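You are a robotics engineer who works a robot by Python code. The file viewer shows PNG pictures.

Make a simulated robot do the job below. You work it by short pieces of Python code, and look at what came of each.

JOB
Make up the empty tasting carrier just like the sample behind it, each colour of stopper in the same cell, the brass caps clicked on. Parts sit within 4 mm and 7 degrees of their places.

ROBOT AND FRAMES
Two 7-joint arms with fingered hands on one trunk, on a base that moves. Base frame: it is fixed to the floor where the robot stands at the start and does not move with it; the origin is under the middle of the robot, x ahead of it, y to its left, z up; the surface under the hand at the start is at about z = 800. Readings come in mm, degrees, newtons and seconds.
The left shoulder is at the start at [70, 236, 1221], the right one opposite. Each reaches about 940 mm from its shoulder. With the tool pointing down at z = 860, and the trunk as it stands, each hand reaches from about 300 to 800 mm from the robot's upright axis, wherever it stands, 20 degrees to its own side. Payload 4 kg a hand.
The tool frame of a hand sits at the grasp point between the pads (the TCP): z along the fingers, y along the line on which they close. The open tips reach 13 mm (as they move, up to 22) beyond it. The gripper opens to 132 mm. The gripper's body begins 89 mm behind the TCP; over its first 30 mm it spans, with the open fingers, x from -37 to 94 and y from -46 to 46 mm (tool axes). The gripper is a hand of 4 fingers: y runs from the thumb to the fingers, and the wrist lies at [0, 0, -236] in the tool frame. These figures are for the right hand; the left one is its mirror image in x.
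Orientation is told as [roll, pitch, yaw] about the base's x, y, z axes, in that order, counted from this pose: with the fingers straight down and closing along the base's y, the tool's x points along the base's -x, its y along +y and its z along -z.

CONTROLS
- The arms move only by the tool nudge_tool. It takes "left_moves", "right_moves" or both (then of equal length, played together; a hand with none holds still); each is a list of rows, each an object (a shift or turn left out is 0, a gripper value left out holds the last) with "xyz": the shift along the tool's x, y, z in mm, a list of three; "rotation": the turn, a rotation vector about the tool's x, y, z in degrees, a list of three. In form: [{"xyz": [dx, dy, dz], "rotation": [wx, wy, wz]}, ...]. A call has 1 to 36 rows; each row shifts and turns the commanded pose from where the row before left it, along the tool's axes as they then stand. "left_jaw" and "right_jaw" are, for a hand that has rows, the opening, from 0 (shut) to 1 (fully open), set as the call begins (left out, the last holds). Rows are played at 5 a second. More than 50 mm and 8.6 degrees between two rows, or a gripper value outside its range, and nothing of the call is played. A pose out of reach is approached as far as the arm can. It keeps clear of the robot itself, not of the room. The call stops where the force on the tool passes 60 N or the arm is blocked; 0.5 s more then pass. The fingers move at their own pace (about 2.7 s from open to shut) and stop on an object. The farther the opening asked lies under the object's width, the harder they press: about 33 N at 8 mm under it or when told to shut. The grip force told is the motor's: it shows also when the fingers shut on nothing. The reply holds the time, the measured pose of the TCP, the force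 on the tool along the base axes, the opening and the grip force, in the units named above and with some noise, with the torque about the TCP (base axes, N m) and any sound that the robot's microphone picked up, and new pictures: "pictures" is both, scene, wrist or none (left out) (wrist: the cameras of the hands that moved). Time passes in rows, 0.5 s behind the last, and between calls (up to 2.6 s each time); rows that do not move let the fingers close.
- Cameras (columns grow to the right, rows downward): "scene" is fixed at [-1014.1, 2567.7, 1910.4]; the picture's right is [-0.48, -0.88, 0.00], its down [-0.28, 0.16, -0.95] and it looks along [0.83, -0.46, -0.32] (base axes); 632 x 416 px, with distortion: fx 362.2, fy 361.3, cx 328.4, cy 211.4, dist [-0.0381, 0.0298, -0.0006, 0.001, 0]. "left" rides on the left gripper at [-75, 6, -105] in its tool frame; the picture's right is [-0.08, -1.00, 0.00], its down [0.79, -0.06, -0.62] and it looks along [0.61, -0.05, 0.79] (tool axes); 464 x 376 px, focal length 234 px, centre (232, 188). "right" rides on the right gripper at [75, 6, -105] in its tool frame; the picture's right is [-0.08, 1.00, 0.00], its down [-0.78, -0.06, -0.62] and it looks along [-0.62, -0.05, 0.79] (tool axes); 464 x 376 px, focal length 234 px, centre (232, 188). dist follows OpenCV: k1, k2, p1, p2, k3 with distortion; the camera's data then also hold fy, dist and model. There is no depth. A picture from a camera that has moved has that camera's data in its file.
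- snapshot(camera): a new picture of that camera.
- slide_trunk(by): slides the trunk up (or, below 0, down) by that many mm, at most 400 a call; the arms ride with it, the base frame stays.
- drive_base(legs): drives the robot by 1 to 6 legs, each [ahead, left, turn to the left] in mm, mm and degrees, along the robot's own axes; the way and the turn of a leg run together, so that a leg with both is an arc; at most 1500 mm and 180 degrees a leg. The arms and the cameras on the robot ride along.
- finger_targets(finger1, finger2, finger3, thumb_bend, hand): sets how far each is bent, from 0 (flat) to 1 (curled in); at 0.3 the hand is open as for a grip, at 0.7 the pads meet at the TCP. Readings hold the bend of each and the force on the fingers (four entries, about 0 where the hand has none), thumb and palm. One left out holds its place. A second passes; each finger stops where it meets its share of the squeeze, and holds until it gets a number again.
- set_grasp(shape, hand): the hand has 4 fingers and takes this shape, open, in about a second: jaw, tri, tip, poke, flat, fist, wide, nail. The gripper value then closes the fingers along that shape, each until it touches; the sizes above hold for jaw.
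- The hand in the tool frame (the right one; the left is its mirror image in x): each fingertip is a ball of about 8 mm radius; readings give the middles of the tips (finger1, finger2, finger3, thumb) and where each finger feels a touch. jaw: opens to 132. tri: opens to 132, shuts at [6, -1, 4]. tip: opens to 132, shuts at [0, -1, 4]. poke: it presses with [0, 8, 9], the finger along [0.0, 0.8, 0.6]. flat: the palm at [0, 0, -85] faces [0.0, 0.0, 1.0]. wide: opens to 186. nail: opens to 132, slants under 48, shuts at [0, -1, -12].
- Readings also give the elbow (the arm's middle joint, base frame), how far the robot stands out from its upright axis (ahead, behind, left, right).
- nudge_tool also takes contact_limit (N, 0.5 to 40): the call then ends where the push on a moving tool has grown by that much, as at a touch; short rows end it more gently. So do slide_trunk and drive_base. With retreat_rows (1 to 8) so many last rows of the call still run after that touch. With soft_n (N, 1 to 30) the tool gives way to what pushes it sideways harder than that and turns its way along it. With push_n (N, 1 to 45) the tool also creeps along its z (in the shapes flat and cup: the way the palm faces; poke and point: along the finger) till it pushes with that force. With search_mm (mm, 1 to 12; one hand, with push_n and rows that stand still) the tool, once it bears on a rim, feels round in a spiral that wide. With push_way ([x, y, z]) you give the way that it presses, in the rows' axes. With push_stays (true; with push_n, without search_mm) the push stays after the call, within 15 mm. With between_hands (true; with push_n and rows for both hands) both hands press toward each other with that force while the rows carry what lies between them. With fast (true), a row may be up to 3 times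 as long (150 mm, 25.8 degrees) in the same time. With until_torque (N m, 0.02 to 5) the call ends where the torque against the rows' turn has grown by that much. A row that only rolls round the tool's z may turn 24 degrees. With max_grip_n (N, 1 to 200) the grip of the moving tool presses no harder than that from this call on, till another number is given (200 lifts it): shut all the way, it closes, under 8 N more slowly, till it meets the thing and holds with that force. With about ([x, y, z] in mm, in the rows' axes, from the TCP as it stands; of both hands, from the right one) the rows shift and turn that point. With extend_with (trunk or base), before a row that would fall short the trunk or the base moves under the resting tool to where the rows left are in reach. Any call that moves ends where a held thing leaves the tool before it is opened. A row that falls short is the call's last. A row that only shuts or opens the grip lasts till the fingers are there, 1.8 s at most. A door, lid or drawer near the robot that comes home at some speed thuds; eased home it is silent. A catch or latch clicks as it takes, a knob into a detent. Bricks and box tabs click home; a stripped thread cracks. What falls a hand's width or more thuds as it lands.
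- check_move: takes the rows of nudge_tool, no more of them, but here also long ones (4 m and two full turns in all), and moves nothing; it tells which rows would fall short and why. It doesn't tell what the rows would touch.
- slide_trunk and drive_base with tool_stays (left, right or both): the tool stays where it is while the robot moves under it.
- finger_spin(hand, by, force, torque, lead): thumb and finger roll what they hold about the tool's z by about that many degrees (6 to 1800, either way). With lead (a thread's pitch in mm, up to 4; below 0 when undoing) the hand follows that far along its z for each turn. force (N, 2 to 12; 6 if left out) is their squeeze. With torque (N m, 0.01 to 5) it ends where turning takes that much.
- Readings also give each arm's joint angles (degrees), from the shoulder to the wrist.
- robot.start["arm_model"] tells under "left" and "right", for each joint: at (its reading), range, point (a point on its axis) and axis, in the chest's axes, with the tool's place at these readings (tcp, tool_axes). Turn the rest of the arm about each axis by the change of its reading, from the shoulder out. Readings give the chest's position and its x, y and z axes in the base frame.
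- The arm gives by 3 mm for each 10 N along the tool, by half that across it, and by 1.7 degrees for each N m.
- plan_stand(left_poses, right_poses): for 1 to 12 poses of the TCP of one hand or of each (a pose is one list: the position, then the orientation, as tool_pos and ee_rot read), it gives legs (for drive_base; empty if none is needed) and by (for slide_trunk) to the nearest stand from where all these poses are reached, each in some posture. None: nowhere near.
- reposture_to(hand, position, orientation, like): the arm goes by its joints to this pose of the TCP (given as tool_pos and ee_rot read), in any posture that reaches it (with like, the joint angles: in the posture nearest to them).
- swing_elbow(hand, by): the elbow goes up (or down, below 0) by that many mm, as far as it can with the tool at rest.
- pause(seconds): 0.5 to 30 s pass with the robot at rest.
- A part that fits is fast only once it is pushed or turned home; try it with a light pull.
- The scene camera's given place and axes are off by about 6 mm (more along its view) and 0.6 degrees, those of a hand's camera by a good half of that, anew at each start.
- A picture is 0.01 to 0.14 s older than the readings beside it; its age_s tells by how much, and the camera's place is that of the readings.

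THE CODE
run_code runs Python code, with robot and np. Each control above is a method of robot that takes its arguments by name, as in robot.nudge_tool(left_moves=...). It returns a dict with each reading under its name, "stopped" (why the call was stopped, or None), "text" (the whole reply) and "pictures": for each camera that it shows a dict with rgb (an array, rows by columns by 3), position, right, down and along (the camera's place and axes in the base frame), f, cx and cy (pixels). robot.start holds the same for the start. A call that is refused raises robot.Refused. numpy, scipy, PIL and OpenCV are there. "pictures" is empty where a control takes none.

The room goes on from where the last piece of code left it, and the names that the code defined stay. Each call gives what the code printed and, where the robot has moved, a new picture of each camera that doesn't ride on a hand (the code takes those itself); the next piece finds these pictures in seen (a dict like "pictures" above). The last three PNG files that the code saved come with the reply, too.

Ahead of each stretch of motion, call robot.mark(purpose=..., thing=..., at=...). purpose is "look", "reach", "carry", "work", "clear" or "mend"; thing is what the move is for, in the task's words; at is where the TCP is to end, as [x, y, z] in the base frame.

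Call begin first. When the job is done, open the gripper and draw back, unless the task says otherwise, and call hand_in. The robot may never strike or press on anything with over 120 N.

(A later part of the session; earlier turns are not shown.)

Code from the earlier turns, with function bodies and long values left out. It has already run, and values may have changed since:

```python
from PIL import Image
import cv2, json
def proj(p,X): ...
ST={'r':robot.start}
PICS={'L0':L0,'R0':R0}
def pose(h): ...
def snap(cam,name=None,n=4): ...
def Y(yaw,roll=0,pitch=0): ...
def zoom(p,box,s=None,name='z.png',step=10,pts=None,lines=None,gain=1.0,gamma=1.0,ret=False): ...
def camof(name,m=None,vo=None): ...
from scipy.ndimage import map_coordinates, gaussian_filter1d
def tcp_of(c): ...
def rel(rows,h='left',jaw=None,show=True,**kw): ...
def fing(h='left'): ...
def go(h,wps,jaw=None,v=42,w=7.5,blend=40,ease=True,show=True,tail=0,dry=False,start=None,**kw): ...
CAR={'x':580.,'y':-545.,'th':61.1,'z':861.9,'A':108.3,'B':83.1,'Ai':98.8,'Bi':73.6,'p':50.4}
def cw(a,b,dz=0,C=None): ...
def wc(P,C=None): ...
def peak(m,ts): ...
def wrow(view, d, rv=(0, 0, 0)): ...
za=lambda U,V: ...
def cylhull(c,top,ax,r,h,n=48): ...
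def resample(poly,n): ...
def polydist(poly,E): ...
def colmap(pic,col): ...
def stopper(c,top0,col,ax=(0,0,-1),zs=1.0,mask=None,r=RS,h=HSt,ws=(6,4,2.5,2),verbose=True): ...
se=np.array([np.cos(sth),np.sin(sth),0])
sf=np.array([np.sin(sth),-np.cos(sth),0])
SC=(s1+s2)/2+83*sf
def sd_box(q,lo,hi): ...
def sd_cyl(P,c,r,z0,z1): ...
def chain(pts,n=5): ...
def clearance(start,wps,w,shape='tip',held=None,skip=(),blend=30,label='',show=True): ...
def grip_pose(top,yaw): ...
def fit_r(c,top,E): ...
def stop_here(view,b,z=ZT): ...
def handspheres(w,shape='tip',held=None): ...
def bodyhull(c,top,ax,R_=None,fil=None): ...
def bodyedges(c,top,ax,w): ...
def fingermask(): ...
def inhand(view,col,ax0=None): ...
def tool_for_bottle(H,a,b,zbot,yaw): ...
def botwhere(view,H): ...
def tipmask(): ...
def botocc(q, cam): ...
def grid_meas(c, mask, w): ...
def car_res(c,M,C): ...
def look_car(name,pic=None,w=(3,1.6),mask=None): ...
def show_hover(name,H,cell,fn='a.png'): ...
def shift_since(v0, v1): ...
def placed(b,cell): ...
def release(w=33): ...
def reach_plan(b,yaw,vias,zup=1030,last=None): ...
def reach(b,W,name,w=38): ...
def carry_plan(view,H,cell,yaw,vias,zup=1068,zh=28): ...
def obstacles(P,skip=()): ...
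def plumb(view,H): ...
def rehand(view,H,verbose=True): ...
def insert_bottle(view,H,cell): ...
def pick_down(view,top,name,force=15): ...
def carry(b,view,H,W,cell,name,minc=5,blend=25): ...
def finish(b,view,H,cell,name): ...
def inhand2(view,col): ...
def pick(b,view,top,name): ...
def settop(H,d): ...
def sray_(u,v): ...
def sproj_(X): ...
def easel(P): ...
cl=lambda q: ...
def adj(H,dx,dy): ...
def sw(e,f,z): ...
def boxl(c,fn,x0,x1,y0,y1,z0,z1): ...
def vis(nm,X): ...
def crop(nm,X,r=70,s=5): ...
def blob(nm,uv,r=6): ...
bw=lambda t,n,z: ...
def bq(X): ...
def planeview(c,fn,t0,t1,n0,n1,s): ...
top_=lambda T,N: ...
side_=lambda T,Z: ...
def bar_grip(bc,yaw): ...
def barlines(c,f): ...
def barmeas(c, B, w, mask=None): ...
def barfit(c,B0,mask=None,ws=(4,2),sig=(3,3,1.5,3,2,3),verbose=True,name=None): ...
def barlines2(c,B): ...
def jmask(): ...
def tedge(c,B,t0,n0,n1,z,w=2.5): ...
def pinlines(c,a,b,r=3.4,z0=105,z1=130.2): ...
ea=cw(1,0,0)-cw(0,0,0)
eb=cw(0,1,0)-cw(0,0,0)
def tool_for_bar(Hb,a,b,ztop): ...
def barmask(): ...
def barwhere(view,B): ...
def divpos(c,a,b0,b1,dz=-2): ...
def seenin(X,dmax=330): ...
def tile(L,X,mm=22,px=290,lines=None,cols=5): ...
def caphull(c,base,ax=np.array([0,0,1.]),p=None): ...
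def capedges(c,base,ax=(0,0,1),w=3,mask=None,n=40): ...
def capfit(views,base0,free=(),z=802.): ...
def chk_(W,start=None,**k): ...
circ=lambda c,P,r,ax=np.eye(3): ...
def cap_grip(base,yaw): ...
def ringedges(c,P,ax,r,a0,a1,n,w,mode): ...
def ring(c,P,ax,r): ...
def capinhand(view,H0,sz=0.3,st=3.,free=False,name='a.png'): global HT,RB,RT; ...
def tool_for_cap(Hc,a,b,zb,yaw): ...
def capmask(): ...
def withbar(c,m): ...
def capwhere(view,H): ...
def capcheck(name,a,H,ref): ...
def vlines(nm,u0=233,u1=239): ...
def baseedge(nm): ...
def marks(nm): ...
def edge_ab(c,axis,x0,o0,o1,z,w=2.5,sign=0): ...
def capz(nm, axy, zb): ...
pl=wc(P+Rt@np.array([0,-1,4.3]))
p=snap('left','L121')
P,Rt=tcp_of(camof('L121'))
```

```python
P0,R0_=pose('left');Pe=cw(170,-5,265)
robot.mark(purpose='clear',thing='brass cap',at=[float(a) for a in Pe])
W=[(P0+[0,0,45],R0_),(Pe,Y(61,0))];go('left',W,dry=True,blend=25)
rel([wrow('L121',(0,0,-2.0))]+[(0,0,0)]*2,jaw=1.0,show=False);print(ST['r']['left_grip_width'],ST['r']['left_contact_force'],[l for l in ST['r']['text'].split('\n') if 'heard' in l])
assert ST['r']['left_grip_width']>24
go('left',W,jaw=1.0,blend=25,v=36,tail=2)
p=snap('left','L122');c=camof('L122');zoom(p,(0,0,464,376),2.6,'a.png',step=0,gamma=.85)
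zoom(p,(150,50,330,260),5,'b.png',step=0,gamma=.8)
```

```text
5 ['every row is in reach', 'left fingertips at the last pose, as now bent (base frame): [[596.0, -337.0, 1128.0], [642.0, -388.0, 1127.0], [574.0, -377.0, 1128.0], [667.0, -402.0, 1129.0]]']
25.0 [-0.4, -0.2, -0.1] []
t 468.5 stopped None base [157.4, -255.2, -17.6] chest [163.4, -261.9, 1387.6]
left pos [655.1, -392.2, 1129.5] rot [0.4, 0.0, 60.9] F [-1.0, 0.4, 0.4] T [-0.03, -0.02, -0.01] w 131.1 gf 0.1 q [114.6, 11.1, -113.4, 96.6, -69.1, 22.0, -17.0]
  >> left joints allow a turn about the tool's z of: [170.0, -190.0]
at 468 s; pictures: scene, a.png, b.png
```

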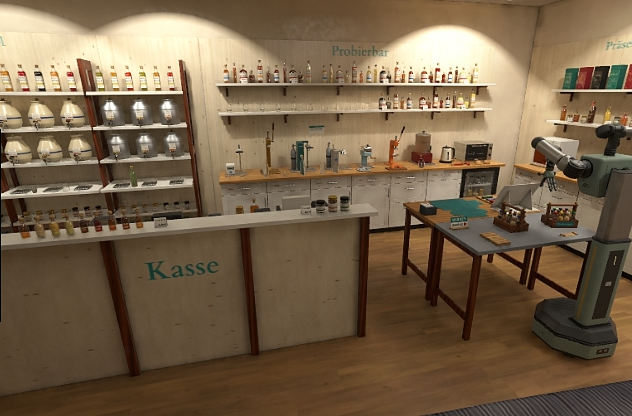

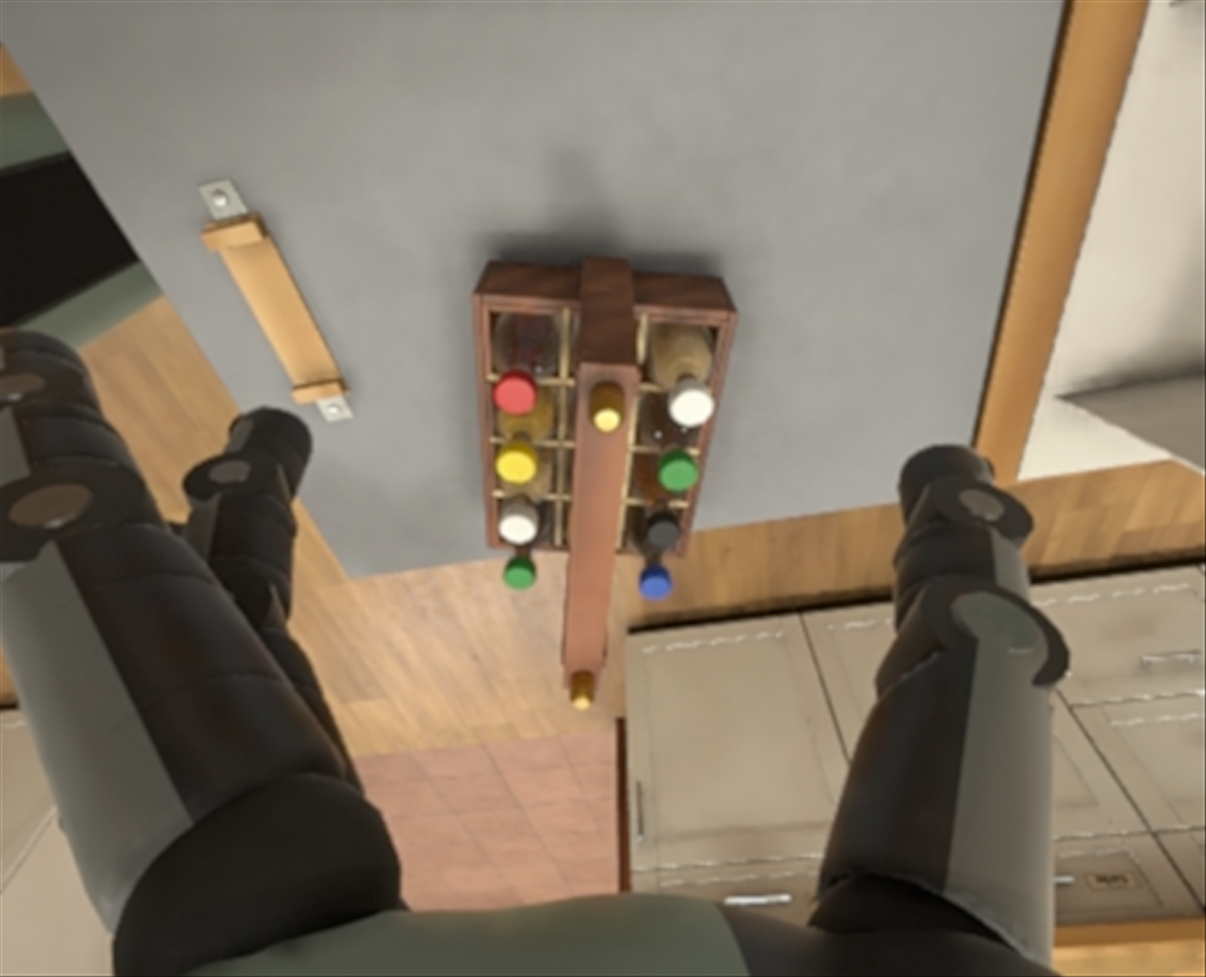

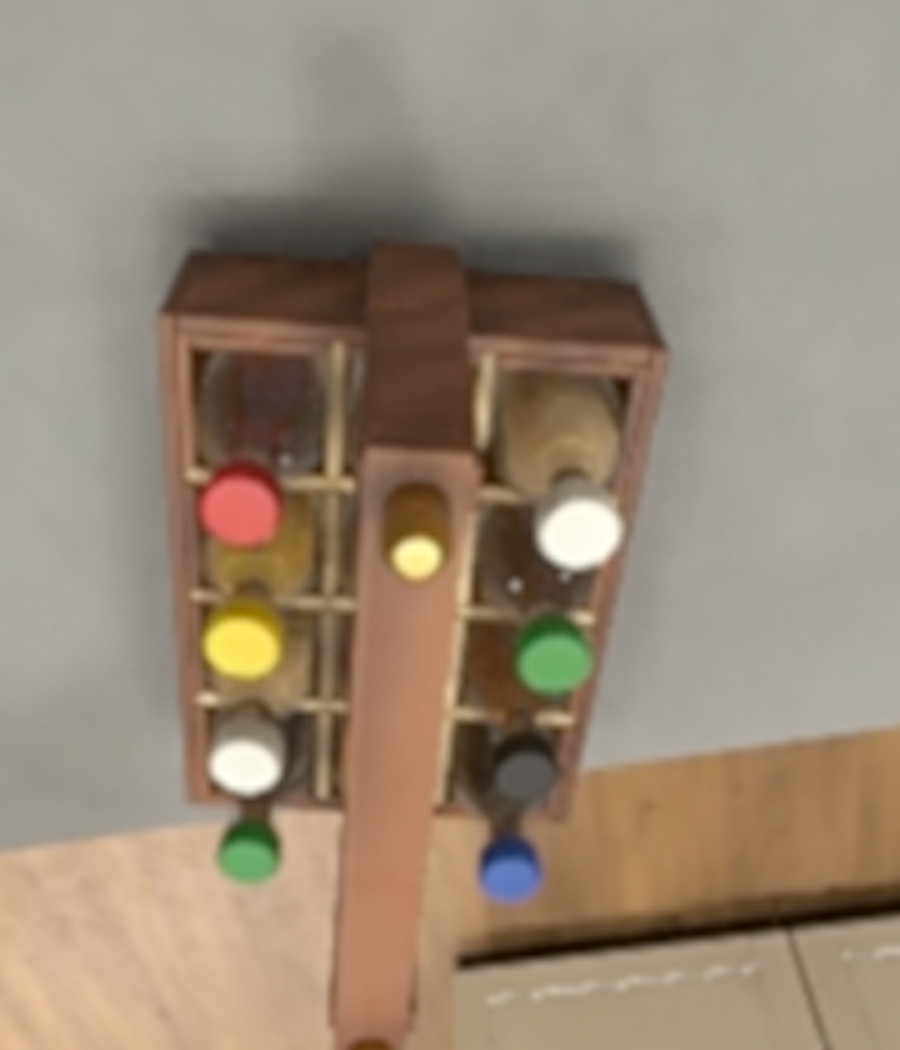

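```python
m=np.zeros((376,464),np.uint8);m[:,:125]=1;m[:,338:]=1;m[335:]=1
look_car('L122',pic=PICS['L122'],mask=withbar(camof('L122'),m));c=camof('L122')
lay={(-50.35):'rywg',0:'bkry',50.35:'wgkb'};cols=(75.55,25.2,-25.2,-75.55)
for b in(-50.35,50.35):
    for a,k in zip(cols,lay[b]):
        t,E=stopper(c,cw(a,b,63.8),k,zs=.05,ws=(3,2),verbose=False);print(k,(wc(t)-[a,b,63.8]).round(1),end='; ')
print();print('left cap',capz('L122',cw(109.5,0,0)[:2],CAR['z']+118.6),'right cap',capz('L122',cw(-109.4,0,0)[:2],CAR['z']+118.6))
COL=dict(r=(255,0,0),y=(255,255,0),w=(255,255,255),g=(0,200,0),b=(40,80,255),k=(0,0,0))
def marked(nm,fn,s=3.2,R_=95):
    c=camof(nm);u,v=proj(c,fn(0,0,900));bx=(u-R_,v-R_*.85,u+R_,v+R_*.85);s=700/(2*R_);im=zoom(PICS[nm],bx,s,step=0,ret=True,gamma=.8)
    for b in lay:
        for a,k in zip(cols,lay[b]):
            q=(proj(c,fn(a,b,929))-bx[:2])*s;q=tuple(int(x) for x in q);cv2.circle(im,q,6,(255,0,255),-1);cv2.circle(im,q,4,COL[k],-1)
    cv2.putText(im,nm,(5,25),0,.8,(255,255,255),2);return im[:590,:698]
sfn=lambda a,b,z:sw(-a,b,z);cfn=lambda a,b,z:cw(a,b,z-CAR['z'])
print(seenin(sw(0,0,920),520))
pr=snap('right','R9')
Image.fromarray(np.vstack([np.hstack([marked('L0',sfn),marked('R0',sfn,R_=70)]),np.hstack([marked('L122',cfn,R_=110),marked('L83',sfn,R_=110)])])).save('a.png')
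zoom(pr,(0,0,464,376),2.4,'b.png',step=0,gamma=.85)
```

```text
L122 n [6, 41] med 0.19 voff [ 0.17  0.62  0.68 -0.02  0.02  0.  ]
r [-1.6  0.9 -0. ]; y [-0.8  0.2 -0. ]; w [-1.8  0.7  0. ]; g [ 0.5  0.8 -0. ]; w [-1.4  1.5  0. ]; g [-0.3  1.3 -0. ]; k [ 0.5  0.  -0. ]; b [-2.5 -0.6 -0. ]; 
left cap ([np.float64(12.49), np.float64(21.44)], np.float64(30.5)) right cap ([None, np.float64(20.36)], np.float64(56.4))
[('L2', 461, [286, 214]), ('L3', 464, [286, 215]), ('L4', 451, [311, 324]), ('L5', 448, [312, 323]), ('L37', 246, [462, 214]), ('L39', 333, [378, 153]), ('L40', 505, [257, 319]), ('L41', 474, [259, 370]), ('L42', 352, [330, 319]), ('L43', 343, [337, 346]), ('L83', 307, [219, 303]), ('L84', 293, [217, 326]), ('L85', 502, [120, 299]), ('L86', 477, [97, 353])]
at 468 s; pictures: a.png, b.png
```

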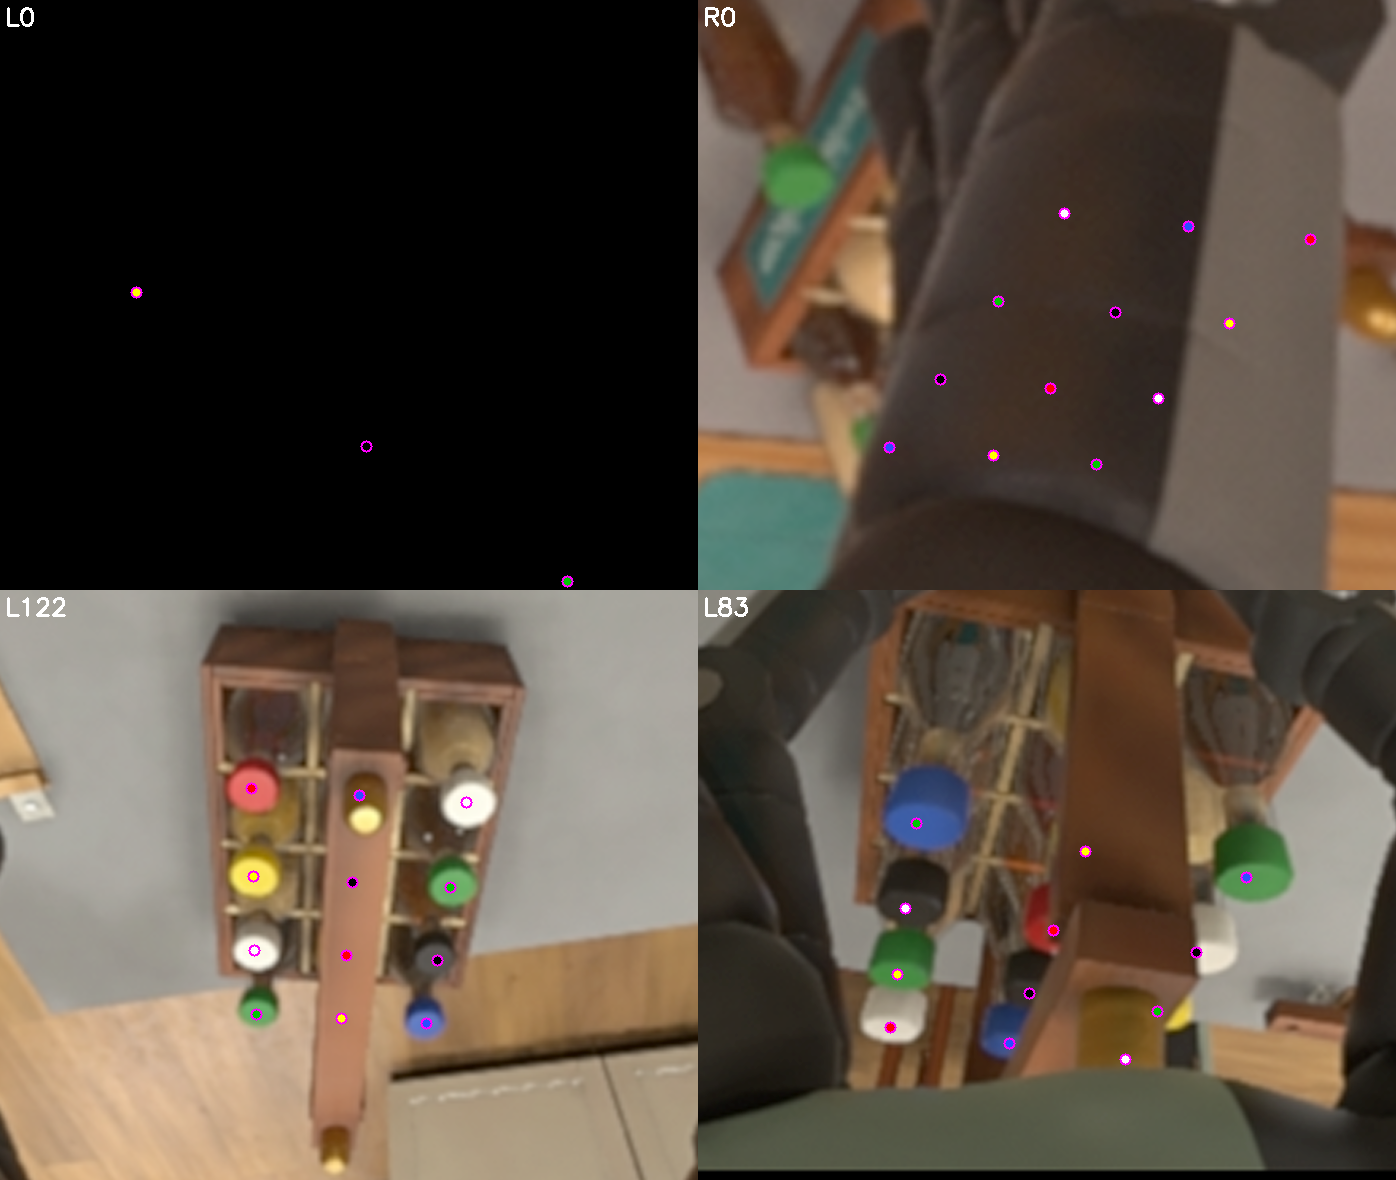

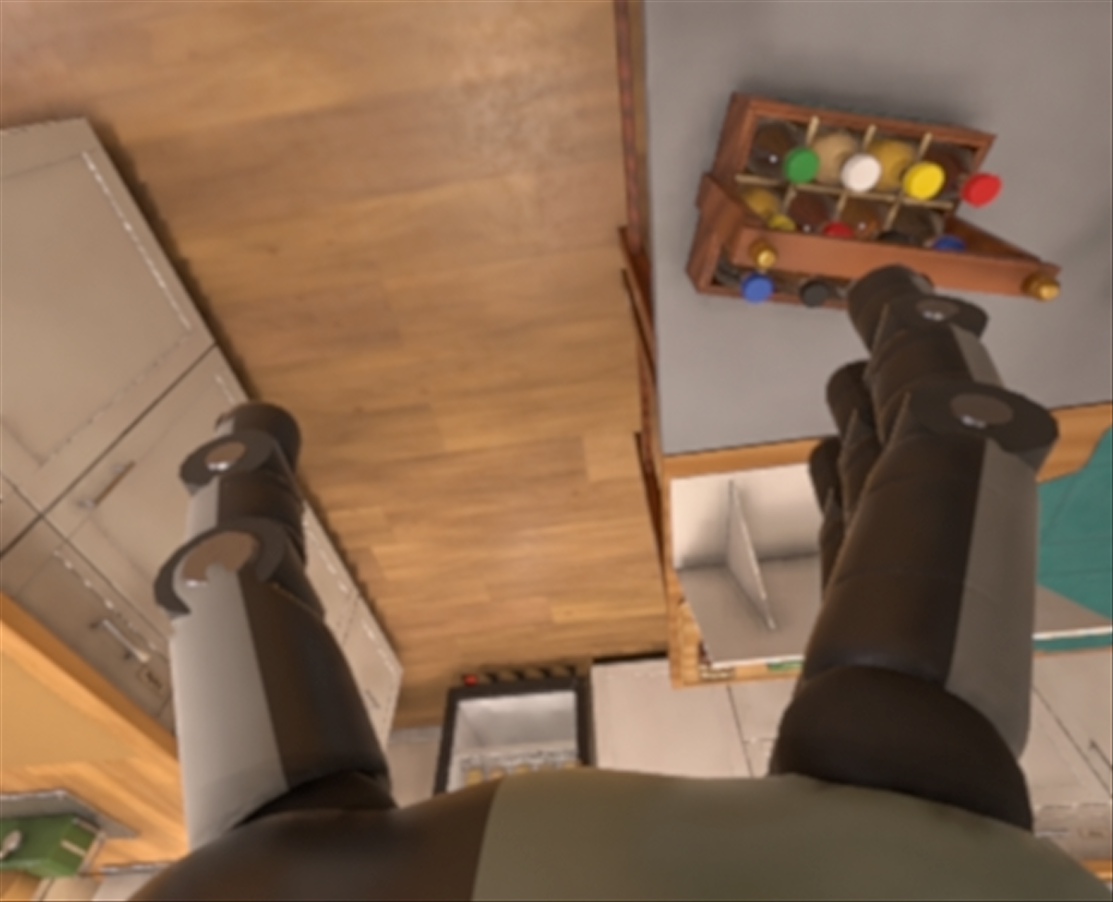

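```python
print(se,sf,ea,eb)
bs=np.array([np.sin(np.radians(13)),np.cos(np.radians(13)),0]);as_=np.cross([0,0,1],bs);print('carrier left = up x back:',np.cross([0,0,1],eb).round(2),ea.round(2))
sfn=lambda a,b,z:np.r_[(np.array(SC)+a*as_+b*bs)[:2],z]
def marked2(nm,fn,R_):
    im=marked(nm,fn,R_=R_).copy();c=camof(nm);u,v=proj(c,fn(0,0,900));q=(proj(c,fn(0,-83,835))-[u-R_,v-R_*.85])*700/(2*R_);cv2.putText(im,'LABEL',(int(q[0])-30,int(q[1])),0,.7,(0,255,255),2);return im
Image.fromarray(np.vstack([np.hstack([marked2('L83',sfn,110),marked2('L39',sfn,100)]),np.hstack([marked2('L85',sfn,75),marked2('L2',sfn,70)])])).save('a.png')
Image.fromarray(np.vstack([np.hstack([marked2('L81',sfn,75),marked2('L42',sfn,90)]),np.hstack([marked2('R9',cfn,100),marked2('L87',cfn,130)])])).save('b.png')
```

```text
[ 0.97 -0.23  0.  ] [-0.23 -0.97  0.  ] [0.48 0.88 0.  ] [ 0.88 -0.48  0.  ]
carrier left = up x back: [ 0.48  0.88 -0.  ] [0.48 0.88 0.  ]
at 468 s; pictures: a.png, b.png
```

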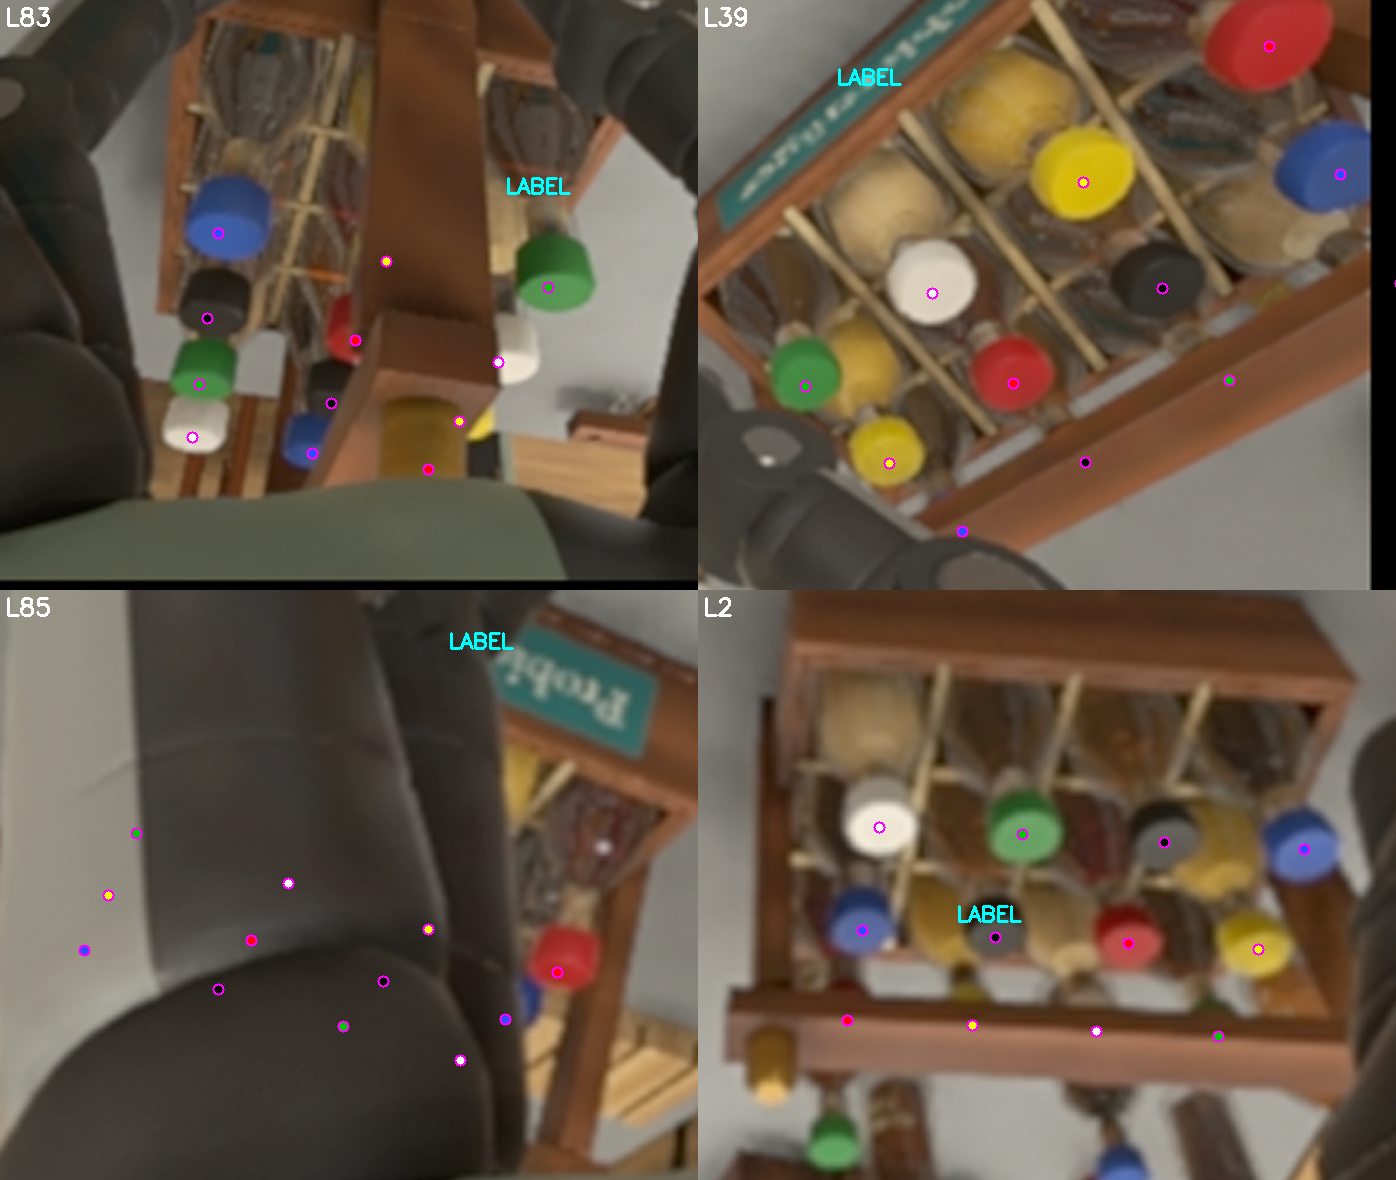

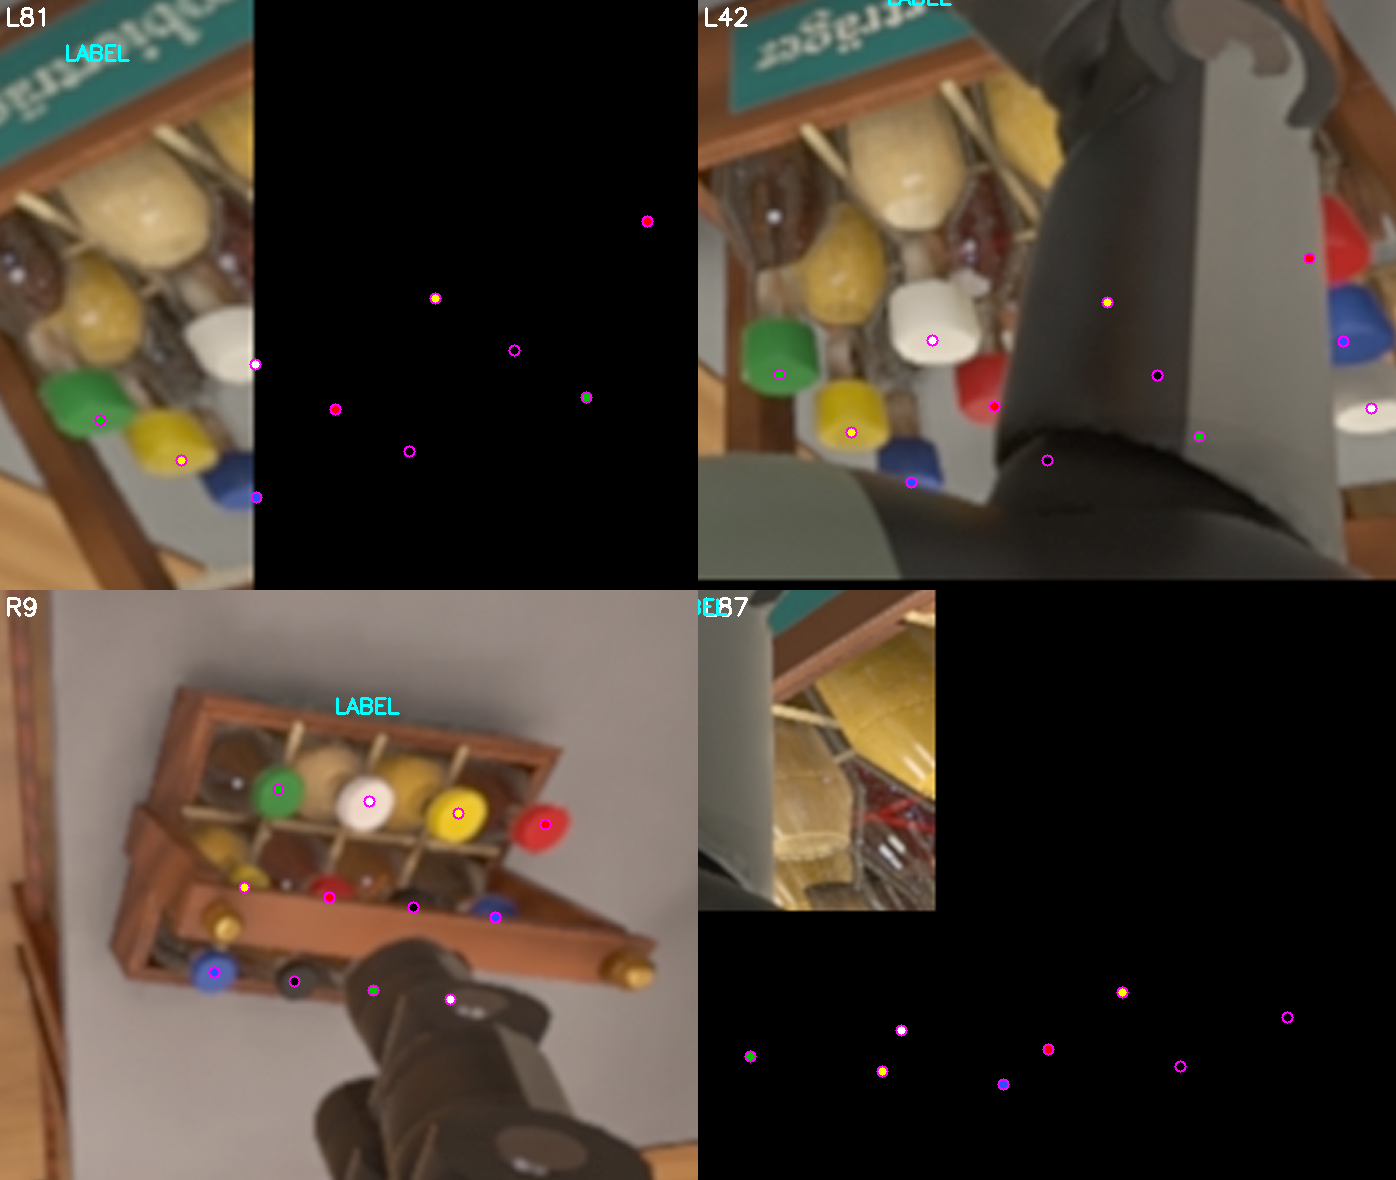

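Request:
hand_in()

```text
Handed in.
```

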